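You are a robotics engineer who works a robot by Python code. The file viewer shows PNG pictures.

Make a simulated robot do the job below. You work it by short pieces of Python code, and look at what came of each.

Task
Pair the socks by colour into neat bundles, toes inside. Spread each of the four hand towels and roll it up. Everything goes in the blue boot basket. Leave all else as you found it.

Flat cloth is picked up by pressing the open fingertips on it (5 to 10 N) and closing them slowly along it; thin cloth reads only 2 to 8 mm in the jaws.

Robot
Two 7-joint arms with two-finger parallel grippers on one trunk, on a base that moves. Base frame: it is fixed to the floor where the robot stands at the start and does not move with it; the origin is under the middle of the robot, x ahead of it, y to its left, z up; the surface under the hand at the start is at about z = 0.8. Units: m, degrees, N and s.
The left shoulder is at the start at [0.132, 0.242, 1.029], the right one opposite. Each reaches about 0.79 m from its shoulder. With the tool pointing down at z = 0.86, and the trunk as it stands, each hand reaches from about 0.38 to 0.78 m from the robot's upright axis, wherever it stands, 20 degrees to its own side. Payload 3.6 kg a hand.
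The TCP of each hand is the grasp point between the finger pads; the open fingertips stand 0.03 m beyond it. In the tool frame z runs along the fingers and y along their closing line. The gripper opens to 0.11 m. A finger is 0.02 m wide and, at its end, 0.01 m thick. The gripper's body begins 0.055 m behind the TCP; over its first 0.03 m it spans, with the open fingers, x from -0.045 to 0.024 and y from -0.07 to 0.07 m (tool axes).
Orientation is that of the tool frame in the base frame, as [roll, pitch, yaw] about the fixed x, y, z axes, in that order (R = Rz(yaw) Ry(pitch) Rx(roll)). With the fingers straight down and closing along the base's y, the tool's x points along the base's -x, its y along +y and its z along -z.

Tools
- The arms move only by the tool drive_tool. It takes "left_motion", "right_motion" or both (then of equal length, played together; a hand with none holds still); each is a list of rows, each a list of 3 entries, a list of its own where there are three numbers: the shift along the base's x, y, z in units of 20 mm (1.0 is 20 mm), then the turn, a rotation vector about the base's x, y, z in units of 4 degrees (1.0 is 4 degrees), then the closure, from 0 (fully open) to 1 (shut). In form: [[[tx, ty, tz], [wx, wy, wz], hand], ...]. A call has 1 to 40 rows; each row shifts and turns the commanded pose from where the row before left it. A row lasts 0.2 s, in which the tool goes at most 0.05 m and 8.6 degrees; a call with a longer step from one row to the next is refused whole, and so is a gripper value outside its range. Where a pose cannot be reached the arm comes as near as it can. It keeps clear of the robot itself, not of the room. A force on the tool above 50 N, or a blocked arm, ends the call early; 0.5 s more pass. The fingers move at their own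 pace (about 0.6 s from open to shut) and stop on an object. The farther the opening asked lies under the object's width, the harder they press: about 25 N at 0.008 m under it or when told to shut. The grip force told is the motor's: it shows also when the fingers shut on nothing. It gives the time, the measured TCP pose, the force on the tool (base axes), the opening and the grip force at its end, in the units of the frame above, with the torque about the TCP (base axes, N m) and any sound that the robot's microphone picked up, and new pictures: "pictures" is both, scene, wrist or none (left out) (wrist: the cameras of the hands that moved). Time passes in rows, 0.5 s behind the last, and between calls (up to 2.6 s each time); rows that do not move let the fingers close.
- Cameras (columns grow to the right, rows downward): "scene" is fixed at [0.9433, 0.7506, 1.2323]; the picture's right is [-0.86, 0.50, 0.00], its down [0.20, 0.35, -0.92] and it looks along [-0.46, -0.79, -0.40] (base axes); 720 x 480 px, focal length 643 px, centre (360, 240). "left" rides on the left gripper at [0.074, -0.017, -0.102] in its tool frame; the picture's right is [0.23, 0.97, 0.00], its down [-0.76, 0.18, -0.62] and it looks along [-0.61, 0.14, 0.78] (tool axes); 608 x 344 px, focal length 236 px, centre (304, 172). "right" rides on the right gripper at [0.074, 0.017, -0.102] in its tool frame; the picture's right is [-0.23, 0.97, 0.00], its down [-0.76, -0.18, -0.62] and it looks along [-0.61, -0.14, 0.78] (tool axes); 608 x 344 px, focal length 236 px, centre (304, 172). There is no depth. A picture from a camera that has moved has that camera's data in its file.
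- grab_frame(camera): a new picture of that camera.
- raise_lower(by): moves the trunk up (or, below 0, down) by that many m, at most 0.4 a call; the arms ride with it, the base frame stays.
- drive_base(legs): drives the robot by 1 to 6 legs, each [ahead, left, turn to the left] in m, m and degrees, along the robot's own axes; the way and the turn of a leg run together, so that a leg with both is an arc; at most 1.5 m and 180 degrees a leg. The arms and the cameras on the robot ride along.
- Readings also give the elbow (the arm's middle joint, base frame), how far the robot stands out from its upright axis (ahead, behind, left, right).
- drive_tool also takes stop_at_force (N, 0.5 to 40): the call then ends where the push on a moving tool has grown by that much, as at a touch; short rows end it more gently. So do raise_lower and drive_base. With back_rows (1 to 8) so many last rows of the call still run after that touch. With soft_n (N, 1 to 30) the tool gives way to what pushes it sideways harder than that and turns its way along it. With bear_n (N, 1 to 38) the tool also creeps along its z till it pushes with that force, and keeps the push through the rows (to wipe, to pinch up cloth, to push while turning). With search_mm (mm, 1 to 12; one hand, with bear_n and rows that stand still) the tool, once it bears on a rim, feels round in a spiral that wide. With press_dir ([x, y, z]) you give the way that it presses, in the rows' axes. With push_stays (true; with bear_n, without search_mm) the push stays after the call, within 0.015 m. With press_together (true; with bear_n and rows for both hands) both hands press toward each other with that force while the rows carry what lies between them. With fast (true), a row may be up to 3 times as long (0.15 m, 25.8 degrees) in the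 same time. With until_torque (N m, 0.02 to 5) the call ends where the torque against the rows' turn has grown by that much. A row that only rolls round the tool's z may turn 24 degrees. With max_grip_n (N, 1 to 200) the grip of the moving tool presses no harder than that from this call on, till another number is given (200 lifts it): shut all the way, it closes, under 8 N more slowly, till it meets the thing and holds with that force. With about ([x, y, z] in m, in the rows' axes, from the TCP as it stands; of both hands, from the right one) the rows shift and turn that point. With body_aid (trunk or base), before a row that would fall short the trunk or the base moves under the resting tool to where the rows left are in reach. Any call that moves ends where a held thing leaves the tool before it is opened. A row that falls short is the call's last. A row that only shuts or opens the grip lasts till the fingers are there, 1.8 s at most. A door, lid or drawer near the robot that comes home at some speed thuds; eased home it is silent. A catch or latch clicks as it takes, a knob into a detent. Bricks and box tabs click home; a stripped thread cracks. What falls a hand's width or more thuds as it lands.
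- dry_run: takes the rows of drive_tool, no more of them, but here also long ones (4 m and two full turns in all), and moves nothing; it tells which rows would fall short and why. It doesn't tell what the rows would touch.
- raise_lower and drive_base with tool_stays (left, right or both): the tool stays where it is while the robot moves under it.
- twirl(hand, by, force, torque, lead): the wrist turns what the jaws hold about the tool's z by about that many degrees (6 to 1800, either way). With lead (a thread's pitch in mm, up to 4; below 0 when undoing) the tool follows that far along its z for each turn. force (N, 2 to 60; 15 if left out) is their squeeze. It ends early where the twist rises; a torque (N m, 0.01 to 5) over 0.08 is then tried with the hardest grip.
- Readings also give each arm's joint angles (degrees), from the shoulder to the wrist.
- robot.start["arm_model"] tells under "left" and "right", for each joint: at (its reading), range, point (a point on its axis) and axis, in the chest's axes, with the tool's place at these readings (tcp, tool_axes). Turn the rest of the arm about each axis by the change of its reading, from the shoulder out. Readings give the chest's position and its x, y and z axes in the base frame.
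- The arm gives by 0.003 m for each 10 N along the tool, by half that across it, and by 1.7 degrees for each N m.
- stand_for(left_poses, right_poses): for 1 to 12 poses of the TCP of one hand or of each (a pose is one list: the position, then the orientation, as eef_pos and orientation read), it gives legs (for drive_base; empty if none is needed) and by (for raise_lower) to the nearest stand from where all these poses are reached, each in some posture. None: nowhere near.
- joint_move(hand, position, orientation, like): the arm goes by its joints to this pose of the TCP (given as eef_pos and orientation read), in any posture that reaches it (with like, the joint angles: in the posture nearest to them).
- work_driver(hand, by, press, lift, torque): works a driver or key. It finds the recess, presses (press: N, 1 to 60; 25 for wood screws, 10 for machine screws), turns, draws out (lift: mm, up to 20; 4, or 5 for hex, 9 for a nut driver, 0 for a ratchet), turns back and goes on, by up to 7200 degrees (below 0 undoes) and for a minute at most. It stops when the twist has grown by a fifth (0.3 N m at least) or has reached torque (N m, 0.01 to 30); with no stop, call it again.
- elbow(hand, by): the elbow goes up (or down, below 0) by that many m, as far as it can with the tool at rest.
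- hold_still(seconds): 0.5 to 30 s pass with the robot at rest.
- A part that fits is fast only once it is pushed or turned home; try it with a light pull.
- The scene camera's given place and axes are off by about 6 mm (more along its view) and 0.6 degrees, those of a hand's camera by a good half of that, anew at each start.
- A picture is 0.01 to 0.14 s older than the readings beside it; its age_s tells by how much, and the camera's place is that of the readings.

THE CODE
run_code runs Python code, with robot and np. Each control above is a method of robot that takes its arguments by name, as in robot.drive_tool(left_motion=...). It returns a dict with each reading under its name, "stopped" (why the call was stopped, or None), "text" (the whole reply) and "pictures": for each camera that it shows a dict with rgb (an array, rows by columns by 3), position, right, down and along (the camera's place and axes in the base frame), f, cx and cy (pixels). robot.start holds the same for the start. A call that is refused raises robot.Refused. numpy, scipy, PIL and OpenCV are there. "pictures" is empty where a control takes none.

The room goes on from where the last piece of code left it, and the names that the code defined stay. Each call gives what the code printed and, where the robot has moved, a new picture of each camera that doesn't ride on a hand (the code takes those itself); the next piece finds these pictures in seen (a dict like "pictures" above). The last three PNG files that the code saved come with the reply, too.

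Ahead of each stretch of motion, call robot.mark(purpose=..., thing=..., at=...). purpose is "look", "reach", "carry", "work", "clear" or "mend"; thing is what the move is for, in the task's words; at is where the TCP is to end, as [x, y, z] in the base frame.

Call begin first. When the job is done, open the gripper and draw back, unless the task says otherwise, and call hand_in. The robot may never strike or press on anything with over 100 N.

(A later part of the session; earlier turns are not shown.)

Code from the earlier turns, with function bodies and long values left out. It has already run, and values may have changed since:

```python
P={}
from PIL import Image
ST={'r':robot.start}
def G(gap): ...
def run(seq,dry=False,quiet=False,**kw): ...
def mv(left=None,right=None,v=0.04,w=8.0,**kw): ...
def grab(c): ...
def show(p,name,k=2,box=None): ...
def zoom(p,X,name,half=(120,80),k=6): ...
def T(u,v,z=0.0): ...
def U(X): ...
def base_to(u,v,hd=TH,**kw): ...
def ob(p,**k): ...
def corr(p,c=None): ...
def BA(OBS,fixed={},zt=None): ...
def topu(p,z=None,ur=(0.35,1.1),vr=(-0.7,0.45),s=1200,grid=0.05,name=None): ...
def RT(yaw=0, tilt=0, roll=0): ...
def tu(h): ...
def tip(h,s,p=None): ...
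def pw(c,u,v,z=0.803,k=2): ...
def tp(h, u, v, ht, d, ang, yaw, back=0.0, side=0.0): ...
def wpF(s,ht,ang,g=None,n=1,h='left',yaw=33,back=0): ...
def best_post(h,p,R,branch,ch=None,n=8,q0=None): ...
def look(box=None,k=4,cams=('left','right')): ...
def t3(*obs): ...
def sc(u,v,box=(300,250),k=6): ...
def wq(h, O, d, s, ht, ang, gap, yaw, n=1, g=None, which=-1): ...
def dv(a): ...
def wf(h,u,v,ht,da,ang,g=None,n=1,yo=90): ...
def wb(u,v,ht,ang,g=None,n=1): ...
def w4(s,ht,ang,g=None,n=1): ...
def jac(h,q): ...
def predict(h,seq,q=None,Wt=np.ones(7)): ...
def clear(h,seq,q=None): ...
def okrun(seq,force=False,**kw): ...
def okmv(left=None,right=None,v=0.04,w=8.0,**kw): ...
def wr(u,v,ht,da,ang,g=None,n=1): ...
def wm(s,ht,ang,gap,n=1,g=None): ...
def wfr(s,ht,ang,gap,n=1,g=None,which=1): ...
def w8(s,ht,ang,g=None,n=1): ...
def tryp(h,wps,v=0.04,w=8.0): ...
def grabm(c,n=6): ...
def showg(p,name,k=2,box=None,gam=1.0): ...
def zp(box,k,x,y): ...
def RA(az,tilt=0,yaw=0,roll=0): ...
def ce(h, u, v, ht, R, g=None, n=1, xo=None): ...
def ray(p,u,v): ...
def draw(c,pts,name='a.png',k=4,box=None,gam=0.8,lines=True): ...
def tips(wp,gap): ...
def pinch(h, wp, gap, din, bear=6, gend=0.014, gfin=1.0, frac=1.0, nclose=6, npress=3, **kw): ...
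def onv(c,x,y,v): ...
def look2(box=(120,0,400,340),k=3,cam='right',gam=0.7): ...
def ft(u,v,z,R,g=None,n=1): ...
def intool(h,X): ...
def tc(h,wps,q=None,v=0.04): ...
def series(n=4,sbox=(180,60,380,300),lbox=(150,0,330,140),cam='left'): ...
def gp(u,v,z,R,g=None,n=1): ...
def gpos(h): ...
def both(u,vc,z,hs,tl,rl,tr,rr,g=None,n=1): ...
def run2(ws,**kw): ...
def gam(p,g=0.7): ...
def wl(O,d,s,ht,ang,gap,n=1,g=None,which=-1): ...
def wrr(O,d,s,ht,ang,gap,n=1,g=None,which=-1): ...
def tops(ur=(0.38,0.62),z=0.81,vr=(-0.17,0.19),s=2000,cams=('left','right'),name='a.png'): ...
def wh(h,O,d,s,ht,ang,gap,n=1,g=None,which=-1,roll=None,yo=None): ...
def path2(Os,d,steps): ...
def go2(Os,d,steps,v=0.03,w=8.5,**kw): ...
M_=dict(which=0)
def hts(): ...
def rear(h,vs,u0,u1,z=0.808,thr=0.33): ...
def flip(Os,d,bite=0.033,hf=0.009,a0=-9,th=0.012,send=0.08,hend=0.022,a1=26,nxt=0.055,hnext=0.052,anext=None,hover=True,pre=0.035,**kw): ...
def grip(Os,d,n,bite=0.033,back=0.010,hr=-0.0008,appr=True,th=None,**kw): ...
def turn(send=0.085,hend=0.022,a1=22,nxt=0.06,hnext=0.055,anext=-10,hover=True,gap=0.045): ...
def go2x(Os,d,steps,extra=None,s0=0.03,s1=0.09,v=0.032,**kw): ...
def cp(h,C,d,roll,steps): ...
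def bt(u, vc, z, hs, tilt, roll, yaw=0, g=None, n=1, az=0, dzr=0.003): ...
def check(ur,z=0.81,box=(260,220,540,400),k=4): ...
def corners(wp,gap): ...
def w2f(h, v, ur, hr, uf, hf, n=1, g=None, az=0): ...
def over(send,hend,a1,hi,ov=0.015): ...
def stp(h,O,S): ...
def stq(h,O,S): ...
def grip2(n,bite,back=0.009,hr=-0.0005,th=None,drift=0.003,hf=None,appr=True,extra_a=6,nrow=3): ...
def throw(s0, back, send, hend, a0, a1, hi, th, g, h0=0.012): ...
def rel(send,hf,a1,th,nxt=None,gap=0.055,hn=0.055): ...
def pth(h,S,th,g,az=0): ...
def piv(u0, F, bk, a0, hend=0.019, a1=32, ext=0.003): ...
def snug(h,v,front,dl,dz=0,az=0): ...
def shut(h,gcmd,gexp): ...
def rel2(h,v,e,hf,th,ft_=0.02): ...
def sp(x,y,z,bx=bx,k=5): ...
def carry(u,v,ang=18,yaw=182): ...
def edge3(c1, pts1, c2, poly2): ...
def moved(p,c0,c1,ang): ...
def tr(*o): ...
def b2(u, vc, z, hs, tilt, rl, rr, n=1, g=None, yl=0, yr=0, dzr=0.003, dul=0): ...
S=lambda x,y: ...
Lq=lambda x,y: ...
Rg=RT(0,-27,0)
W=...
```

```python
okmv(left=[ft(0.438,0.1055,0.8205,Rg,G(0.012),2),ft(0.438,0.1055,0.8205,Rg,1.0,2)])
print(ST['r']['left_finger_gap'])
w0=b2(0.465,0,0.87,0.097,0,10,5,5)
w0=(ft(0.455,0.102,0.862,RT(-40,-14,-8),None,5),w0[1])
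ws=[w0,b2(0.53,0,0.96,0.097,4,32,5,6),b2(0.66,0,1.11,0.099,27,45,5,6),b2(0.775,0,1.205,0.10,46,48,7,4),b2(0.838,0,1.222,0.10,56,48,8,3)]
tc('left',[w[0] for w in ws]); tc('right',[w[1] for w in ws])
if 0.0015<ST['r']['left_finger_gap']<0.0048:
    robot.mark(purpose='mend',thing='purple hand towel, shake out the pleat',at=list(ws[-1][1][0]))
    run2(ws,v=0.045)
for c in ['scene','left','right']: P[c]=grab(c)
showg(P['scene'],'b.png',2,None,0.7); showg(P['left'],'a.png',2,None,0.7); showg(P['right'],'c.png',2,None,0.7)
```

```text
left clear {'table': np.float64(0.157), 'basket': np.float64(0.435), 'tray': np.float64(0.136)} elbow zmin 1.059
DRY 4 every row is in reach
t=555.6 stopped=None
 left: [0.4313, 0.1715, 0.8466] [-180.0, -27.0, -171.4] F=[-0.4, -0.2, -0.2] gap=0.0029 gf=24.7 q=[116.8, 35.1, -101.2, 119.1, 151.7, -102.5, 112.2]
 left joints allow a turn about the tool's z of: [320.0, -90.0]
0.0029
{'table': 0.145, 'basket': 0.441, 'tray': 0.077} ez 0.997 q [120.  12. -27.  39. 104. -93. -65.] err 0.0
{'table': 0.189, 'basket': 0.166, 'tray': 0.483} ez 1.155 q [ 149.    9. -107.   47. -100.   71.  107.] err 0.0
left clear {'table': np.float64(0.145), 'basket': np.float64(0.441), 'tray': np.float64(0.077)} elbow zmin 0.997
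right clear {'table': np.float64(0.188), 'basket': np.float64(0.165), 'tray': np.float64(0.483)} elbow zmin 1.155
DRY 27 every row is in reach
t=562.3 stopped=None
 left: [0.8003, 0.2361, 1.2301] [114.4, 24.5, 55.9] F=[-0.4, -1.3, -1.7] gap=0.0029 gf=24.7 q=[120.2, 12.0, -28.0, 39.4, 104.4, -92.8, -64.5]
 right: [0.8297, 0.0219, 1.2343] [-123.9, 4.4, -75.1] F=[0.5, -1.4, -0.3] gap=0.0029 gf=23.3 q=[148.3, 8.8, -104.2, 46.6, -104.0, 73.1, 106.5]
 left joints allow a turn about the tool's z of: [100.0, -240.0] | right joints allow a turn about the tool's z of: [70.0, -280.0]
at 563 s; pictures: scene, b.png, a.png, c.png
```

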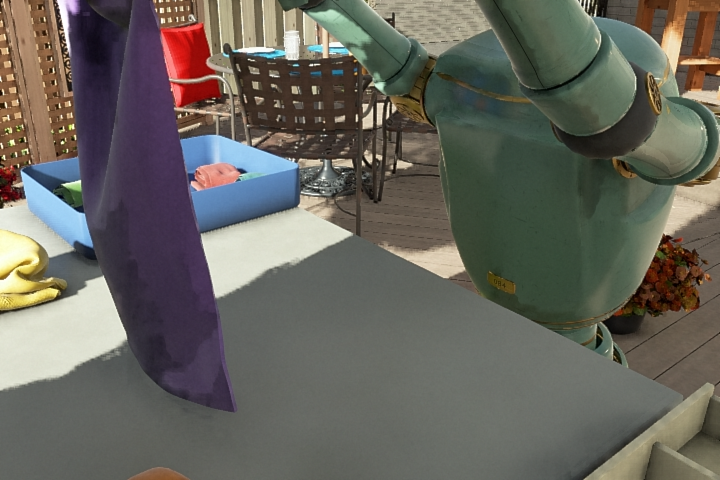

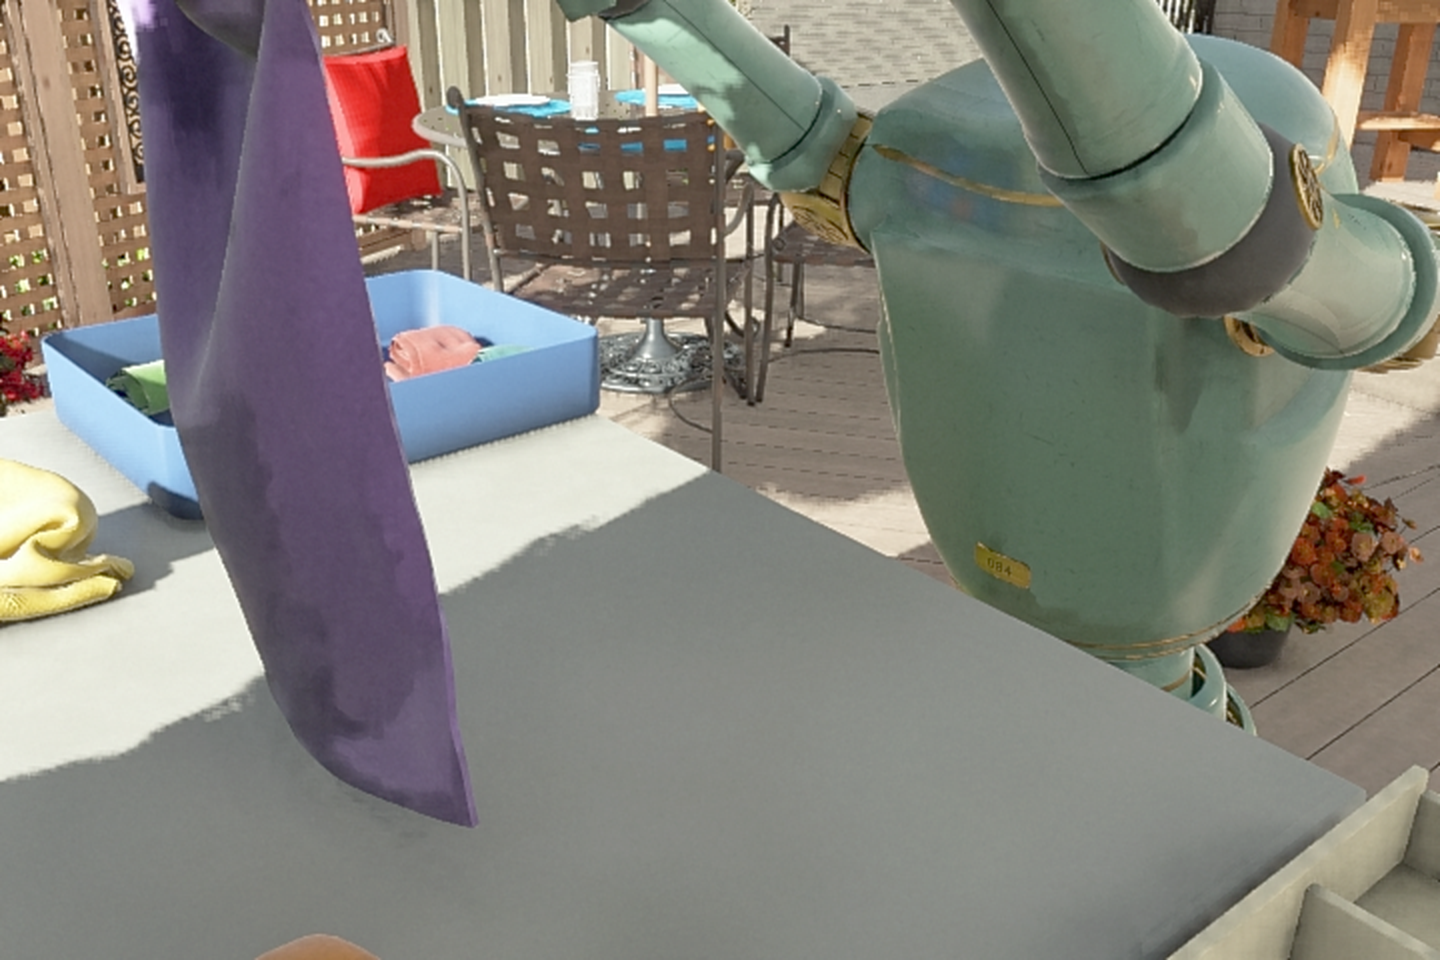

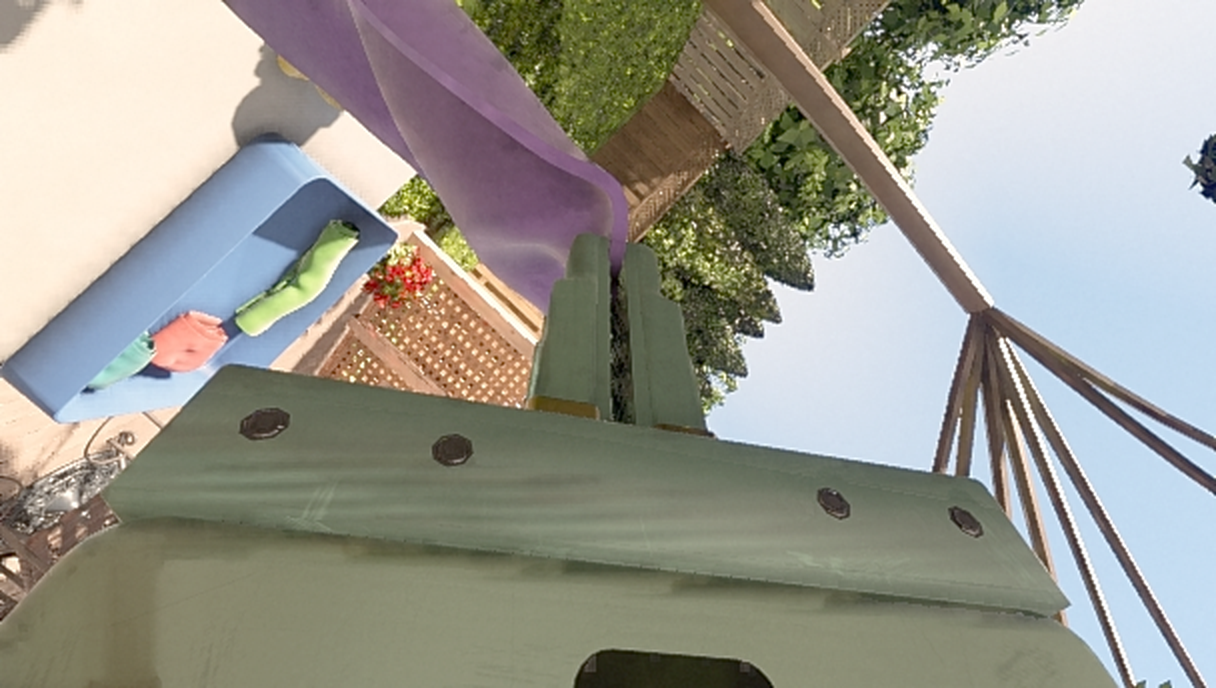

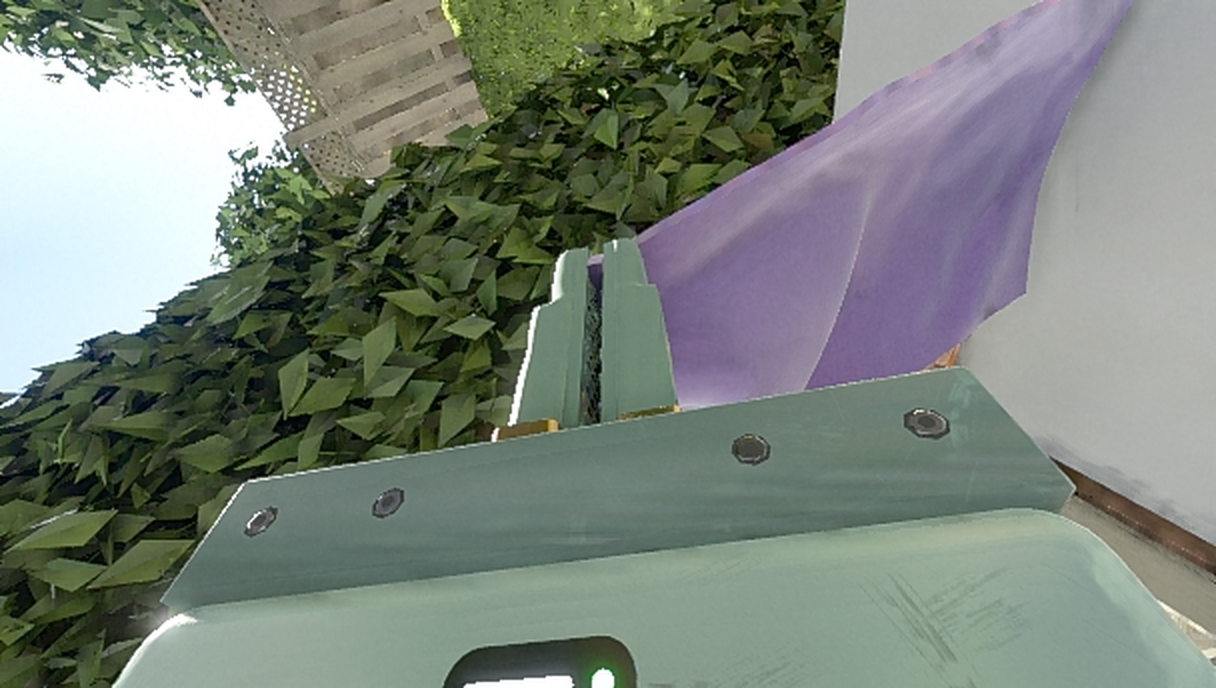

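```python
print(t3(('scene',238,413),('right',513,147)))
for x,y in [(238,413),(190,398),(150,375),(135,345)]: print(pw('scene',x,y,0.805,1).round(3),pw('scene',x,y,0.82,1).round(3))
showg(grabm('scene',3),'b.png',4,(40,230,300,440),0.7)
```

```text
(array([0.8259, 0.156 , 0.8472]), np.float64(0.0013))
[0.803 0.107 0.805] [0.812 0.124 0.82 ]
[0.831 0.053 0.805] [0.838 0.072 0.82 ]
[ 0.848 -0.014  0.805] [0.855 0.007 0.82 ]
[ 0.837 -0.085  0.805] [ 0.845 -0.061  0.82 ]
at 565 s; pictures: b.png
```

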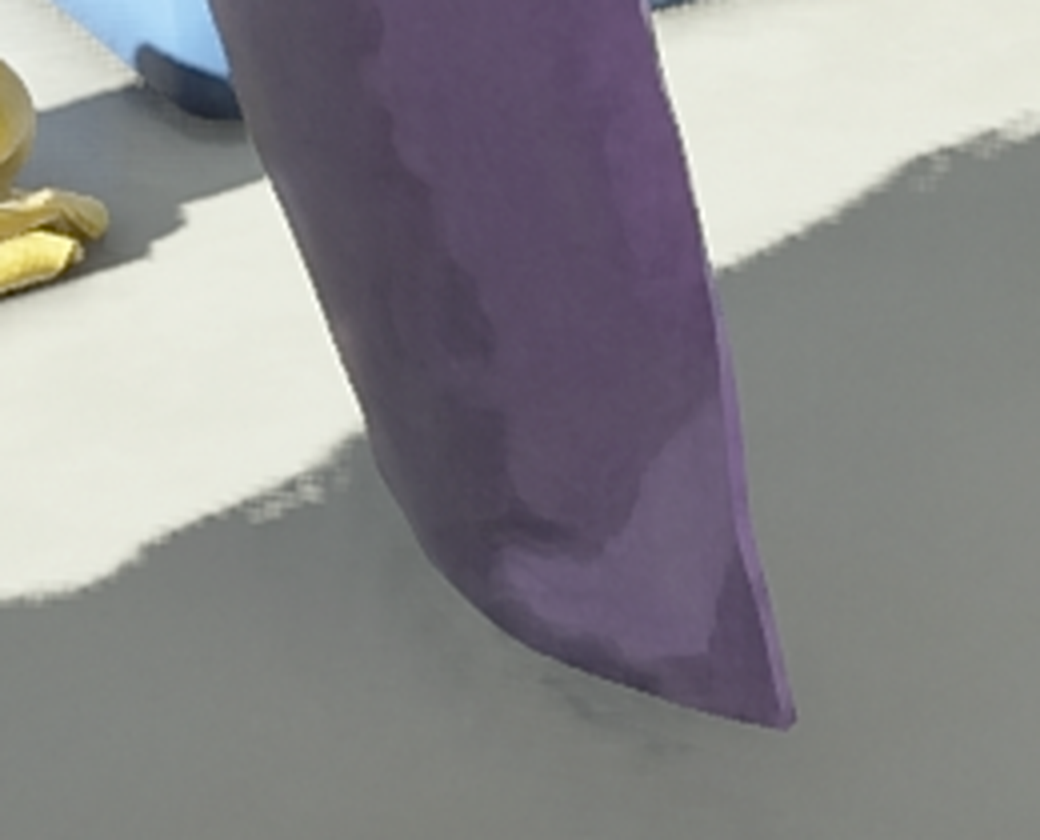

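```python
ws=[b2(0.818,0,1.17,0.107,52,48,8,3),b2(0.742,0,1.086,0.11,40,45,6,3),b2(0.652,0,1.0,0.11,27,38,5,3),b2(0.517,0,0.876,0.11,8,22,4,5,yl=-2,yr=3),b2(0.462,0,0.829,0.11,0,10,4,3,yl=-3,yr=4)]
tc('left',[w[0] for w in ws]); tc('right',[w[1] for w in ws])
robot.mark(purpose='work',thing='purple hand towel, spread it flat',at=list(ws[-1][1][0]))
run2(ws,v=0.045)
for c in ['scene','left','right']: P[c]=grab(c)
showg(P['scene'],'b.png',3,(100,180,580,460),0.7); tops((0.38,0.9),0.803,(-0.2,0.2),1400)
Image.fromarray(topu(gam(P['scene']),0.803,(0.38,0.9),(-0.2,0.2),1600,0.05)).save('c.png')
```

```text
{'table': 0.11, 'basket': 0.48, 'tray': 0.039} ez 0.959 q [  92.   44.  -71.  138.  126. -115.   37.] err 0.0
{'table': 0.18, 'basket': 0.155, 'tray': 0.48} ez 1.133 q [ 134.   32. -112.  134. -102.   78.  159.] err 0.0
left clear {'table': np.float64(0.11), 'basket': np.float64(0.48), 'tray': np.float64(0.039)} elbow zmin 0.959
right clear {'table': np.float64(0.18), 'basket': np.float64(0.155), 'tray': np.float64(0.48)} elbow zmin 1.133
DRY 17 every row is in reach
t=569.8 stopped=None
 left: [0.4408, 0.1807, 0.846] [179.9, 10.0, 95.9] F=[0.2, -0.3, 0.5] gap=0.0029 gf=24.4 q=[93.0, 44.3, -71.7, 137.8, 125.4, -113.9, 36.7]
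 right: [0.4732, -0.0407, 0.8503] [-179.7, 4.3, -77.1] F=[-0.3, 0.1, -0.2] gap=0.0029 gf=23.7 q=[134.1, 32.3, -112.6, 134.0, -101.7, 77.0, 159.4]
 left joints allow a turn about the tool's z of: [240.0, -180.0] | right joints allow a turn about the tool's z of: [10.0, -330.0]
at 570 s; pictures: scene, b.png, a.png, c.png
```

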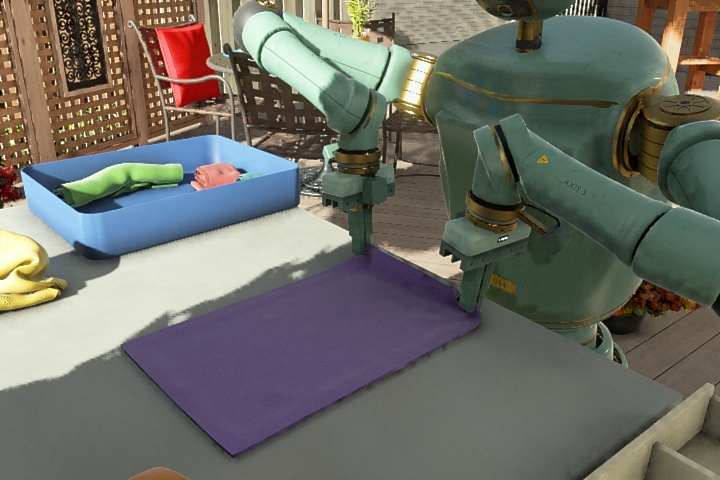

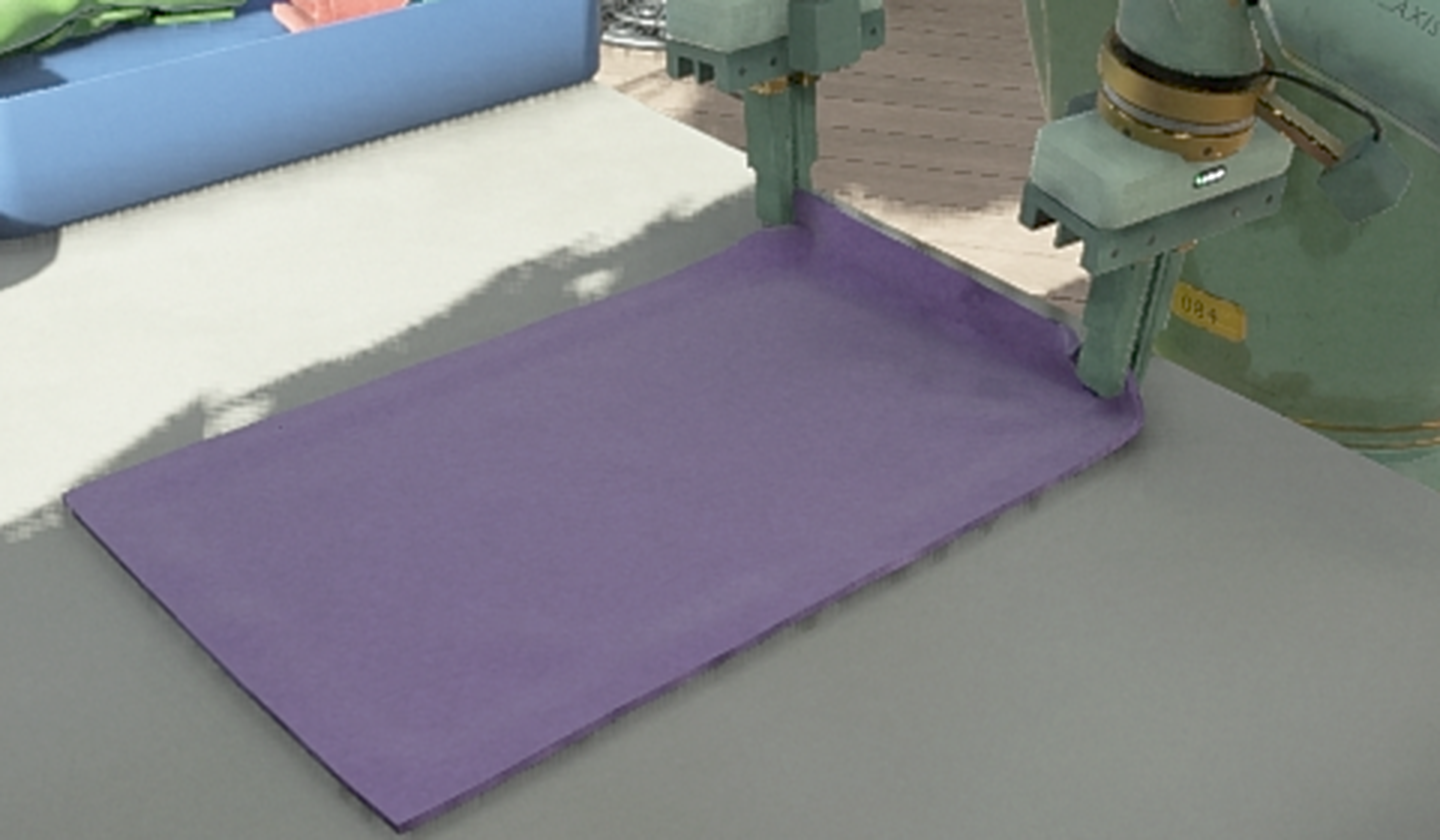

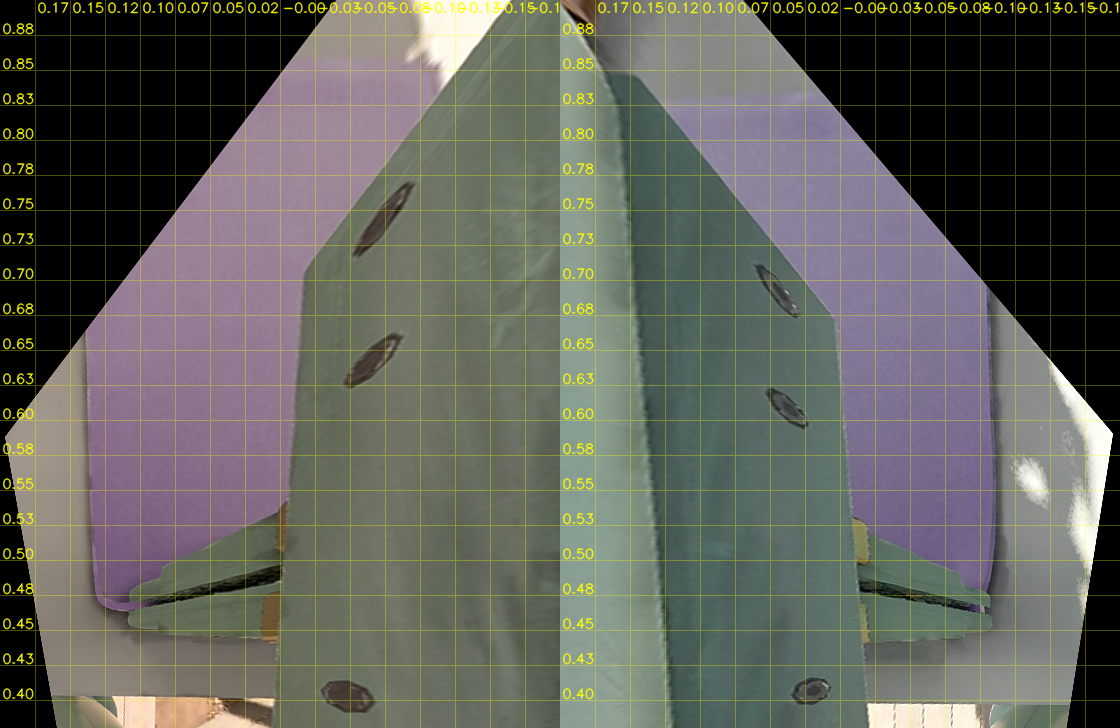

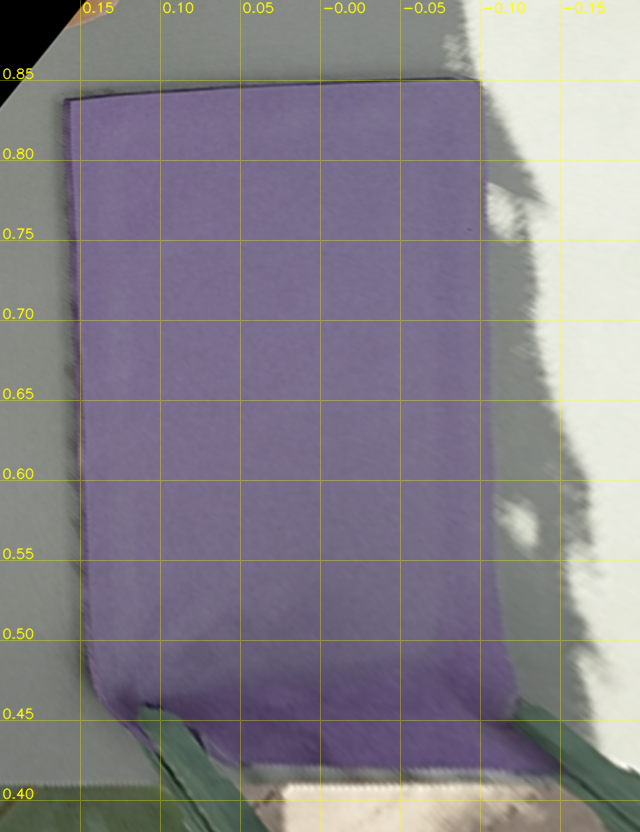

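```python
ROLL={'left':-2,'right':0}; YO={'left':-89,'right':95}
Os={'left':(0,0.109),'right':(0,-0.108)}
send=0.520
st=throw(0.462,0,send,0.019,0,31,0.036,0.003,1.0,h0=0.018)[1:]
st[0]=st[0][:4]+(2,st[0][5])
st+=rel(send,0.0165,31,0.003,nxt=0.505,gap=0.045,hn=0.05)
robot.mark(purpose='work',thing='purple hand towel, roll it up',at=list(T(send,-0.108,0.85)))
go2(Os,dv(0),st)
check((0.42,0.62),0.808,box=(250,220,530,400))
```

```text
left clear {'table': np.float64(0.131), 'basket': np.float64(0.444), 'tray': np.float64(0.067)} elbow zmin 0.987
right clear {'table': np.float64(0.152), 'basket': np.float64(0.147), 'tray': np.float64(0.456)} elbow zmin 1.105
DRY 14 every row is in reach
t=573.2 stopped=None
 left: [0.4765, 0.1835, 0.8807] [167.9, 1.9, 99.5] F=[0.2, -0.2, 0.0] gap=0.0447 gf=0.1 q=[105.3, 38.6, -77.5, 136.0, 125.8, -122.5, 49.5]
 right: [0.5102, -0.0331, 0.8838] [-168.0, -1.1, -76.7] F=[-0.1, -0.3, 0.0] gap=0.0447 gf=0.1 q=[142.4, 27.9, -114.1, 132.1, -106.6, 79.8, 161.0]
 left joints allow a turn about the tool's z of: [250.0, -140.0] | right joints allow a turn about the tool's z of: [10.0, -330.0]
[np.float64(0.488), np.float64(0.4915), np.float64(0.4925), np.float64(0.4935), np.float64(0.493)] [np.float64(0.522), np.float64(0.491), np.float64(0.4915), np.float64(0.491), np.float64(0.491)]
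at 573 s; pictures: scene, a.png, b.png, c.png
```

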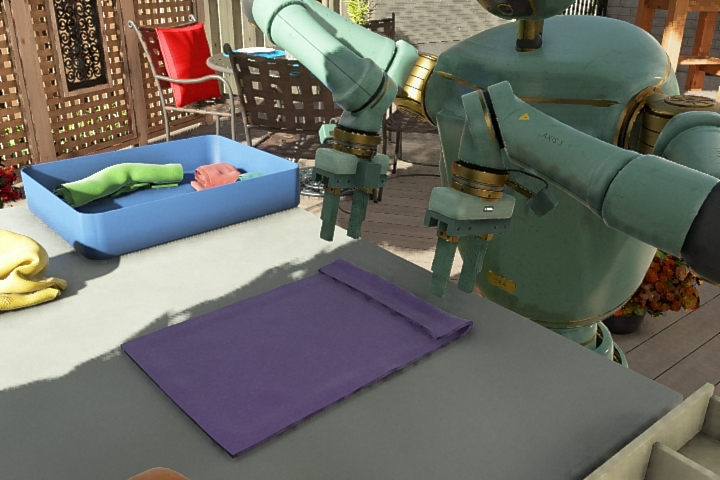

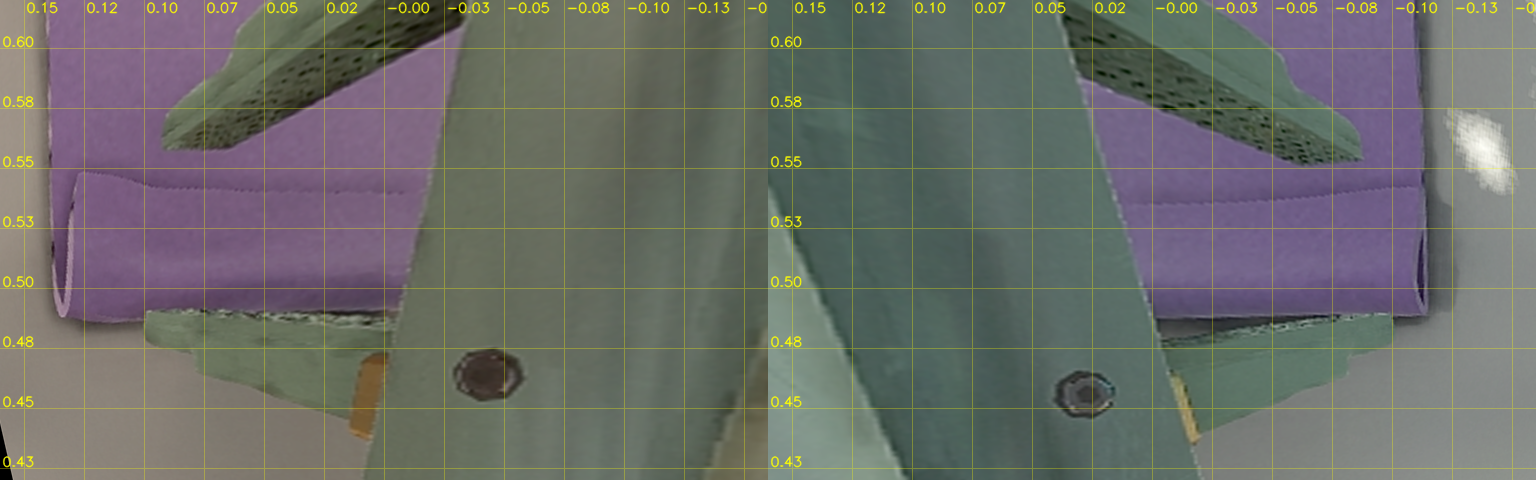

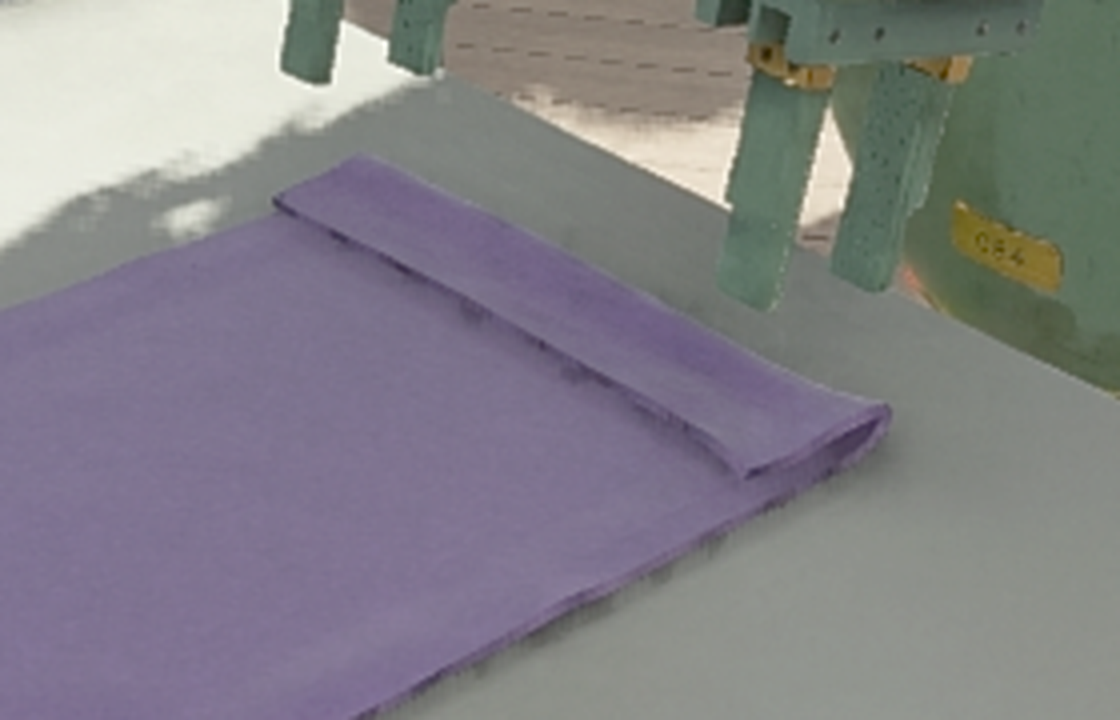

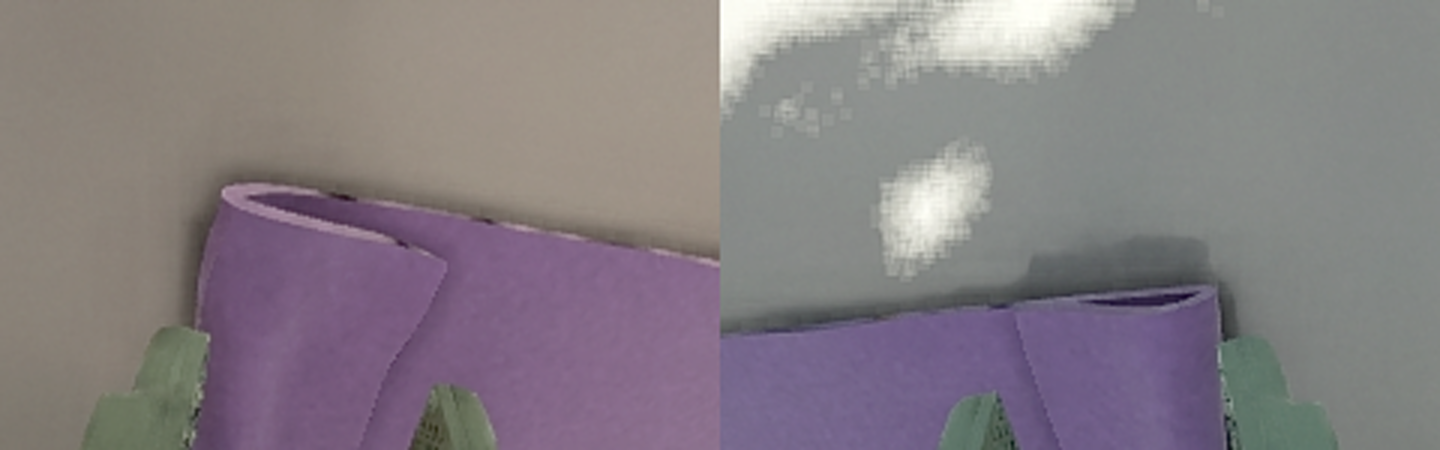

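```python
VV={'left':0.105,'right':-0.081}
def pinch(O,bite,n,th=None,back=0.009,extra_a=7,hf=None,hr=-0.0007,az=0,appr=True,drift=0.003):
    W={}
    for h in O:
        dz=0.0013 if h=='right' else 0
        b=bite[h] if isinstance(bite,dict) else bite
        st=grip2(n,b,back,hr+dz,th,drift,(hf or -0.0032+0.0035*n)+dz*0.8,appr,extra_a)
        FL[h]=dict(ST['flip']); FL[h]['u0']=O[h]+FL[h]['s0']
        W[h]=path2({h:(O[h],VV[h])},dv(az),st)[h]
    return W
FL={}
O={'left':0.4865,'right':0.489}
W=pinch(O,0.038,2)
robot.mark(purpose='work',thing='purple hand towel, roll it up',at=list(W['right'][-1][0]))
okmv(left=W['left'],right=W['right'],v=0.03,w=8.5)
hts(); print(FL)
check((0.44,0.62),0.808,box=(250,220,530,400))
```

```text
left clear {'table': np.float64(0.115), 'basket': np.float64(0.443), 'tray': np.float64(0.054)} elbow zmin 0.974
right clear {'table': np.float64(0.162), 'basket': np.float64(0.165), 'tray': np.float64(0.433)} elbow zmin 1.144
DRY 12 every row is in reach
t=581.1 stopped=None
 left: [0.4891, 0.1811, 0.8354] [167.5, 2.6, 99.4] F=[-1.5, 0.1, 5.3] gap=0.0084 gf=8.4 q=[96.6, 38.3, -79.1, 134.1, 114.1, -120.5, 45.4]
 right: [0.5194, -0.0034, 0.8377] [-168.0, -1.2, -76.5] F=[-0.6, 0.2, 0.6] gap=0.0109 gf=22.0 q=[135.0, 20.8, -116.4, 126.9, -113.2, 76.9, 166.2]
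 left joints allow a turn about the tool's z of: [240.0, -130.0] | right joints allow a turn about the tool's z of: [40.0, -340.0]
left rear [0.5131 0.1046 0.0042] front [0.5213 0.1048 0.006 ]
right rear [ 0.514  -0.0816  0.0032] front [ 0.5246 -0.0806  0.0055]
{'left': {'th': 0.008199999999999999, 'a': np.float64(-12.494182264528003), 's0': 0.030899999999999997, 'g': 0.990909090909091, 'u0': 0.5174}, 'right': {'th': 0.008199999999999999, 'a': np.float64(-12.17584747434697), 's0': 0.030899999999999997, 'g': 0.990909090909091, 'u0': 0.5199}}
[np.float64(0.5375), np.float64(0.543), None, None, None] [np.float64(0.531), np.float64(0.5085), np.float64(0.5145), np.float64(0.5155), np.float64(0.5155)]
at 581 s; pictures: scene, a.png, b.png, c.png
```

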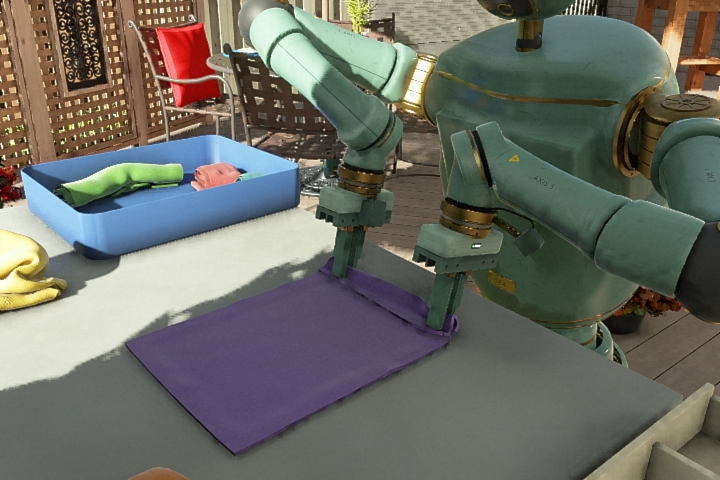

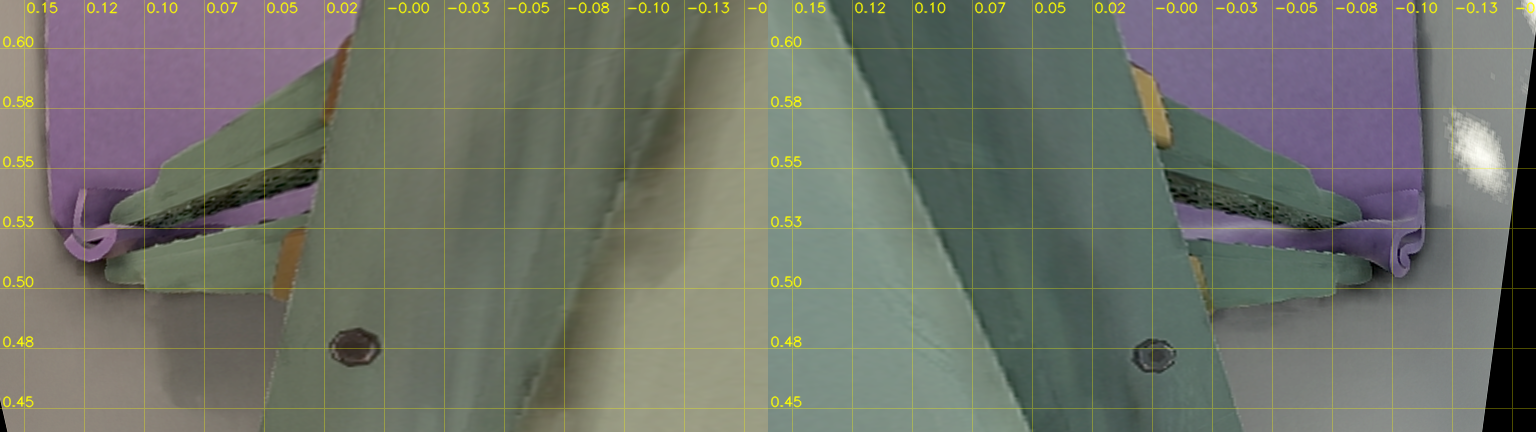

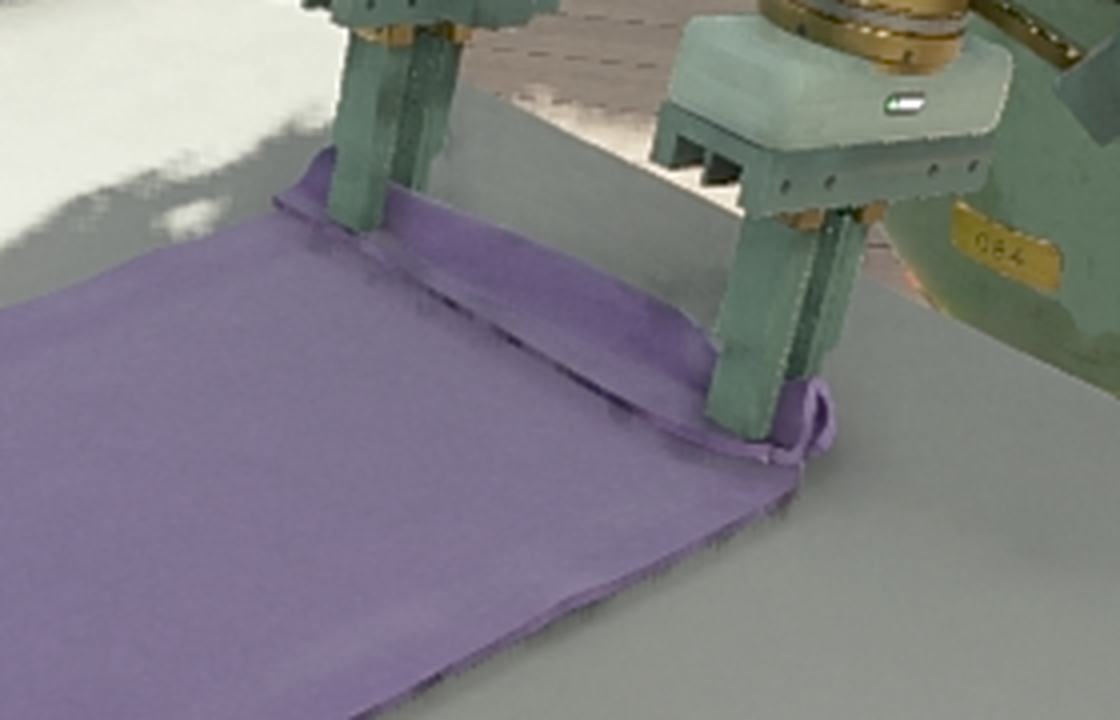

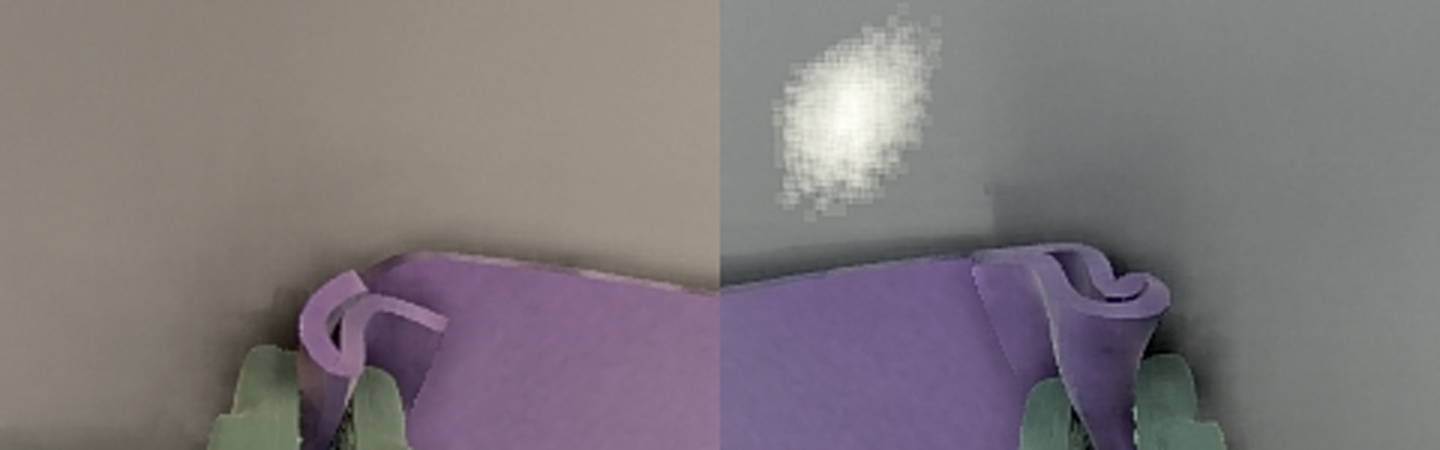

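```python
def flip(u0,F,bk,a0,th,g,hend=0.019,ext=0.003,hf=0.0155,nxt=None,gap=0.05,dh=0.0,dv_=0.0,hn=0.052,thick=False,ft_=0.02):
    W={}
    for h in u0:
        t=th[h] if isinstance(th,dict) else th; b=bk[h] if isinstance(bk,dict) else bk
        S=piv(u0[h],F[h],b,a0,hend,32,ext)
        S=[(u,VV[h]+dv_*(i+1)/len(S),ht+(dh if 0<i<5 else 0),a,YO[h],n) for i,(u,ht,a,n) in enumerate(S)]
        W[h]=pth(h,S,t,g); e=S[-1][0]; v=S[-1][1]
        if thick:
            W[h]+=rel2(h,v,e,hf,t,ft_)
            if nxt is not None: W[h]+=path2({h:(0,v)},dv(0),[(e+nxt,hn+0.012,-12,gap,4,M_)])[h]
        else: W[h]+=path2({h:(0,v)},dv(0),rel(e,hf,32,t,None if nxt is None else e+nxt,gap,hn))[h]
    return W
W=flip({'left':0.5172,'right':0.5193},{'left':0.541,'right':0.540},0,-12.5,{'left':0.007,'right':0.011},0.99,hend=0.019,ext=0.004,nxt=0.002,gap=0.045,dh=0.002)
okmv(left=W['left'],right=W['right'],v=0.03,w=8.5)
check((0.48,0.66),0.81,box=(230,230,510,410))
```

```text
left clear {'table': np.float64(0.126), 'basket': np.float64(0.439), 'tray': np.float64(0.064)} elbow zmin 0.984
right clear {'table': np.float64(0.15), 'basket': np.float64(0.151), 'tray': np.float64(0.429)} elbow zmin 1.099
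DRY 19 every row is in reach
t=585.4 stopped=None
 left: [0.52, 0.1867, 0.8814] [168.3, 2.2, 99.8] F=[0.2, 0.1, -0.4] gap=0.0449 gf=0.1 q=[103.3, 37.2, -75.8, 126.8, 124.0, -123.1, 41.7]
 right: [0.5463, 0.0012, 0.8844] [-167.9, -0.8, -76.6] F=[-0.3, -0.6, 0.5] gap=0.0435 gf=0.1 q=[140.3, 22.5, -114.0, 121.3, -104.4, 79.0, 155.7]
 left joints allow a turn about the tool's z of: [240.0, -170.0] | right joints allow a turn about the tool's z of: [20.0, -330.0]
[np.float64(0.5295), np.float64(0.5295), np.float64(0.536), np.float64(0.536), np.float64(0.5365)] [np.float64(0.536), np.float64(0.528), np.float64(0.528), np.float64(0.5285), np.float64(0.5315)]
at 585 s; pictures: scene, a.png, b.png, c.png
```

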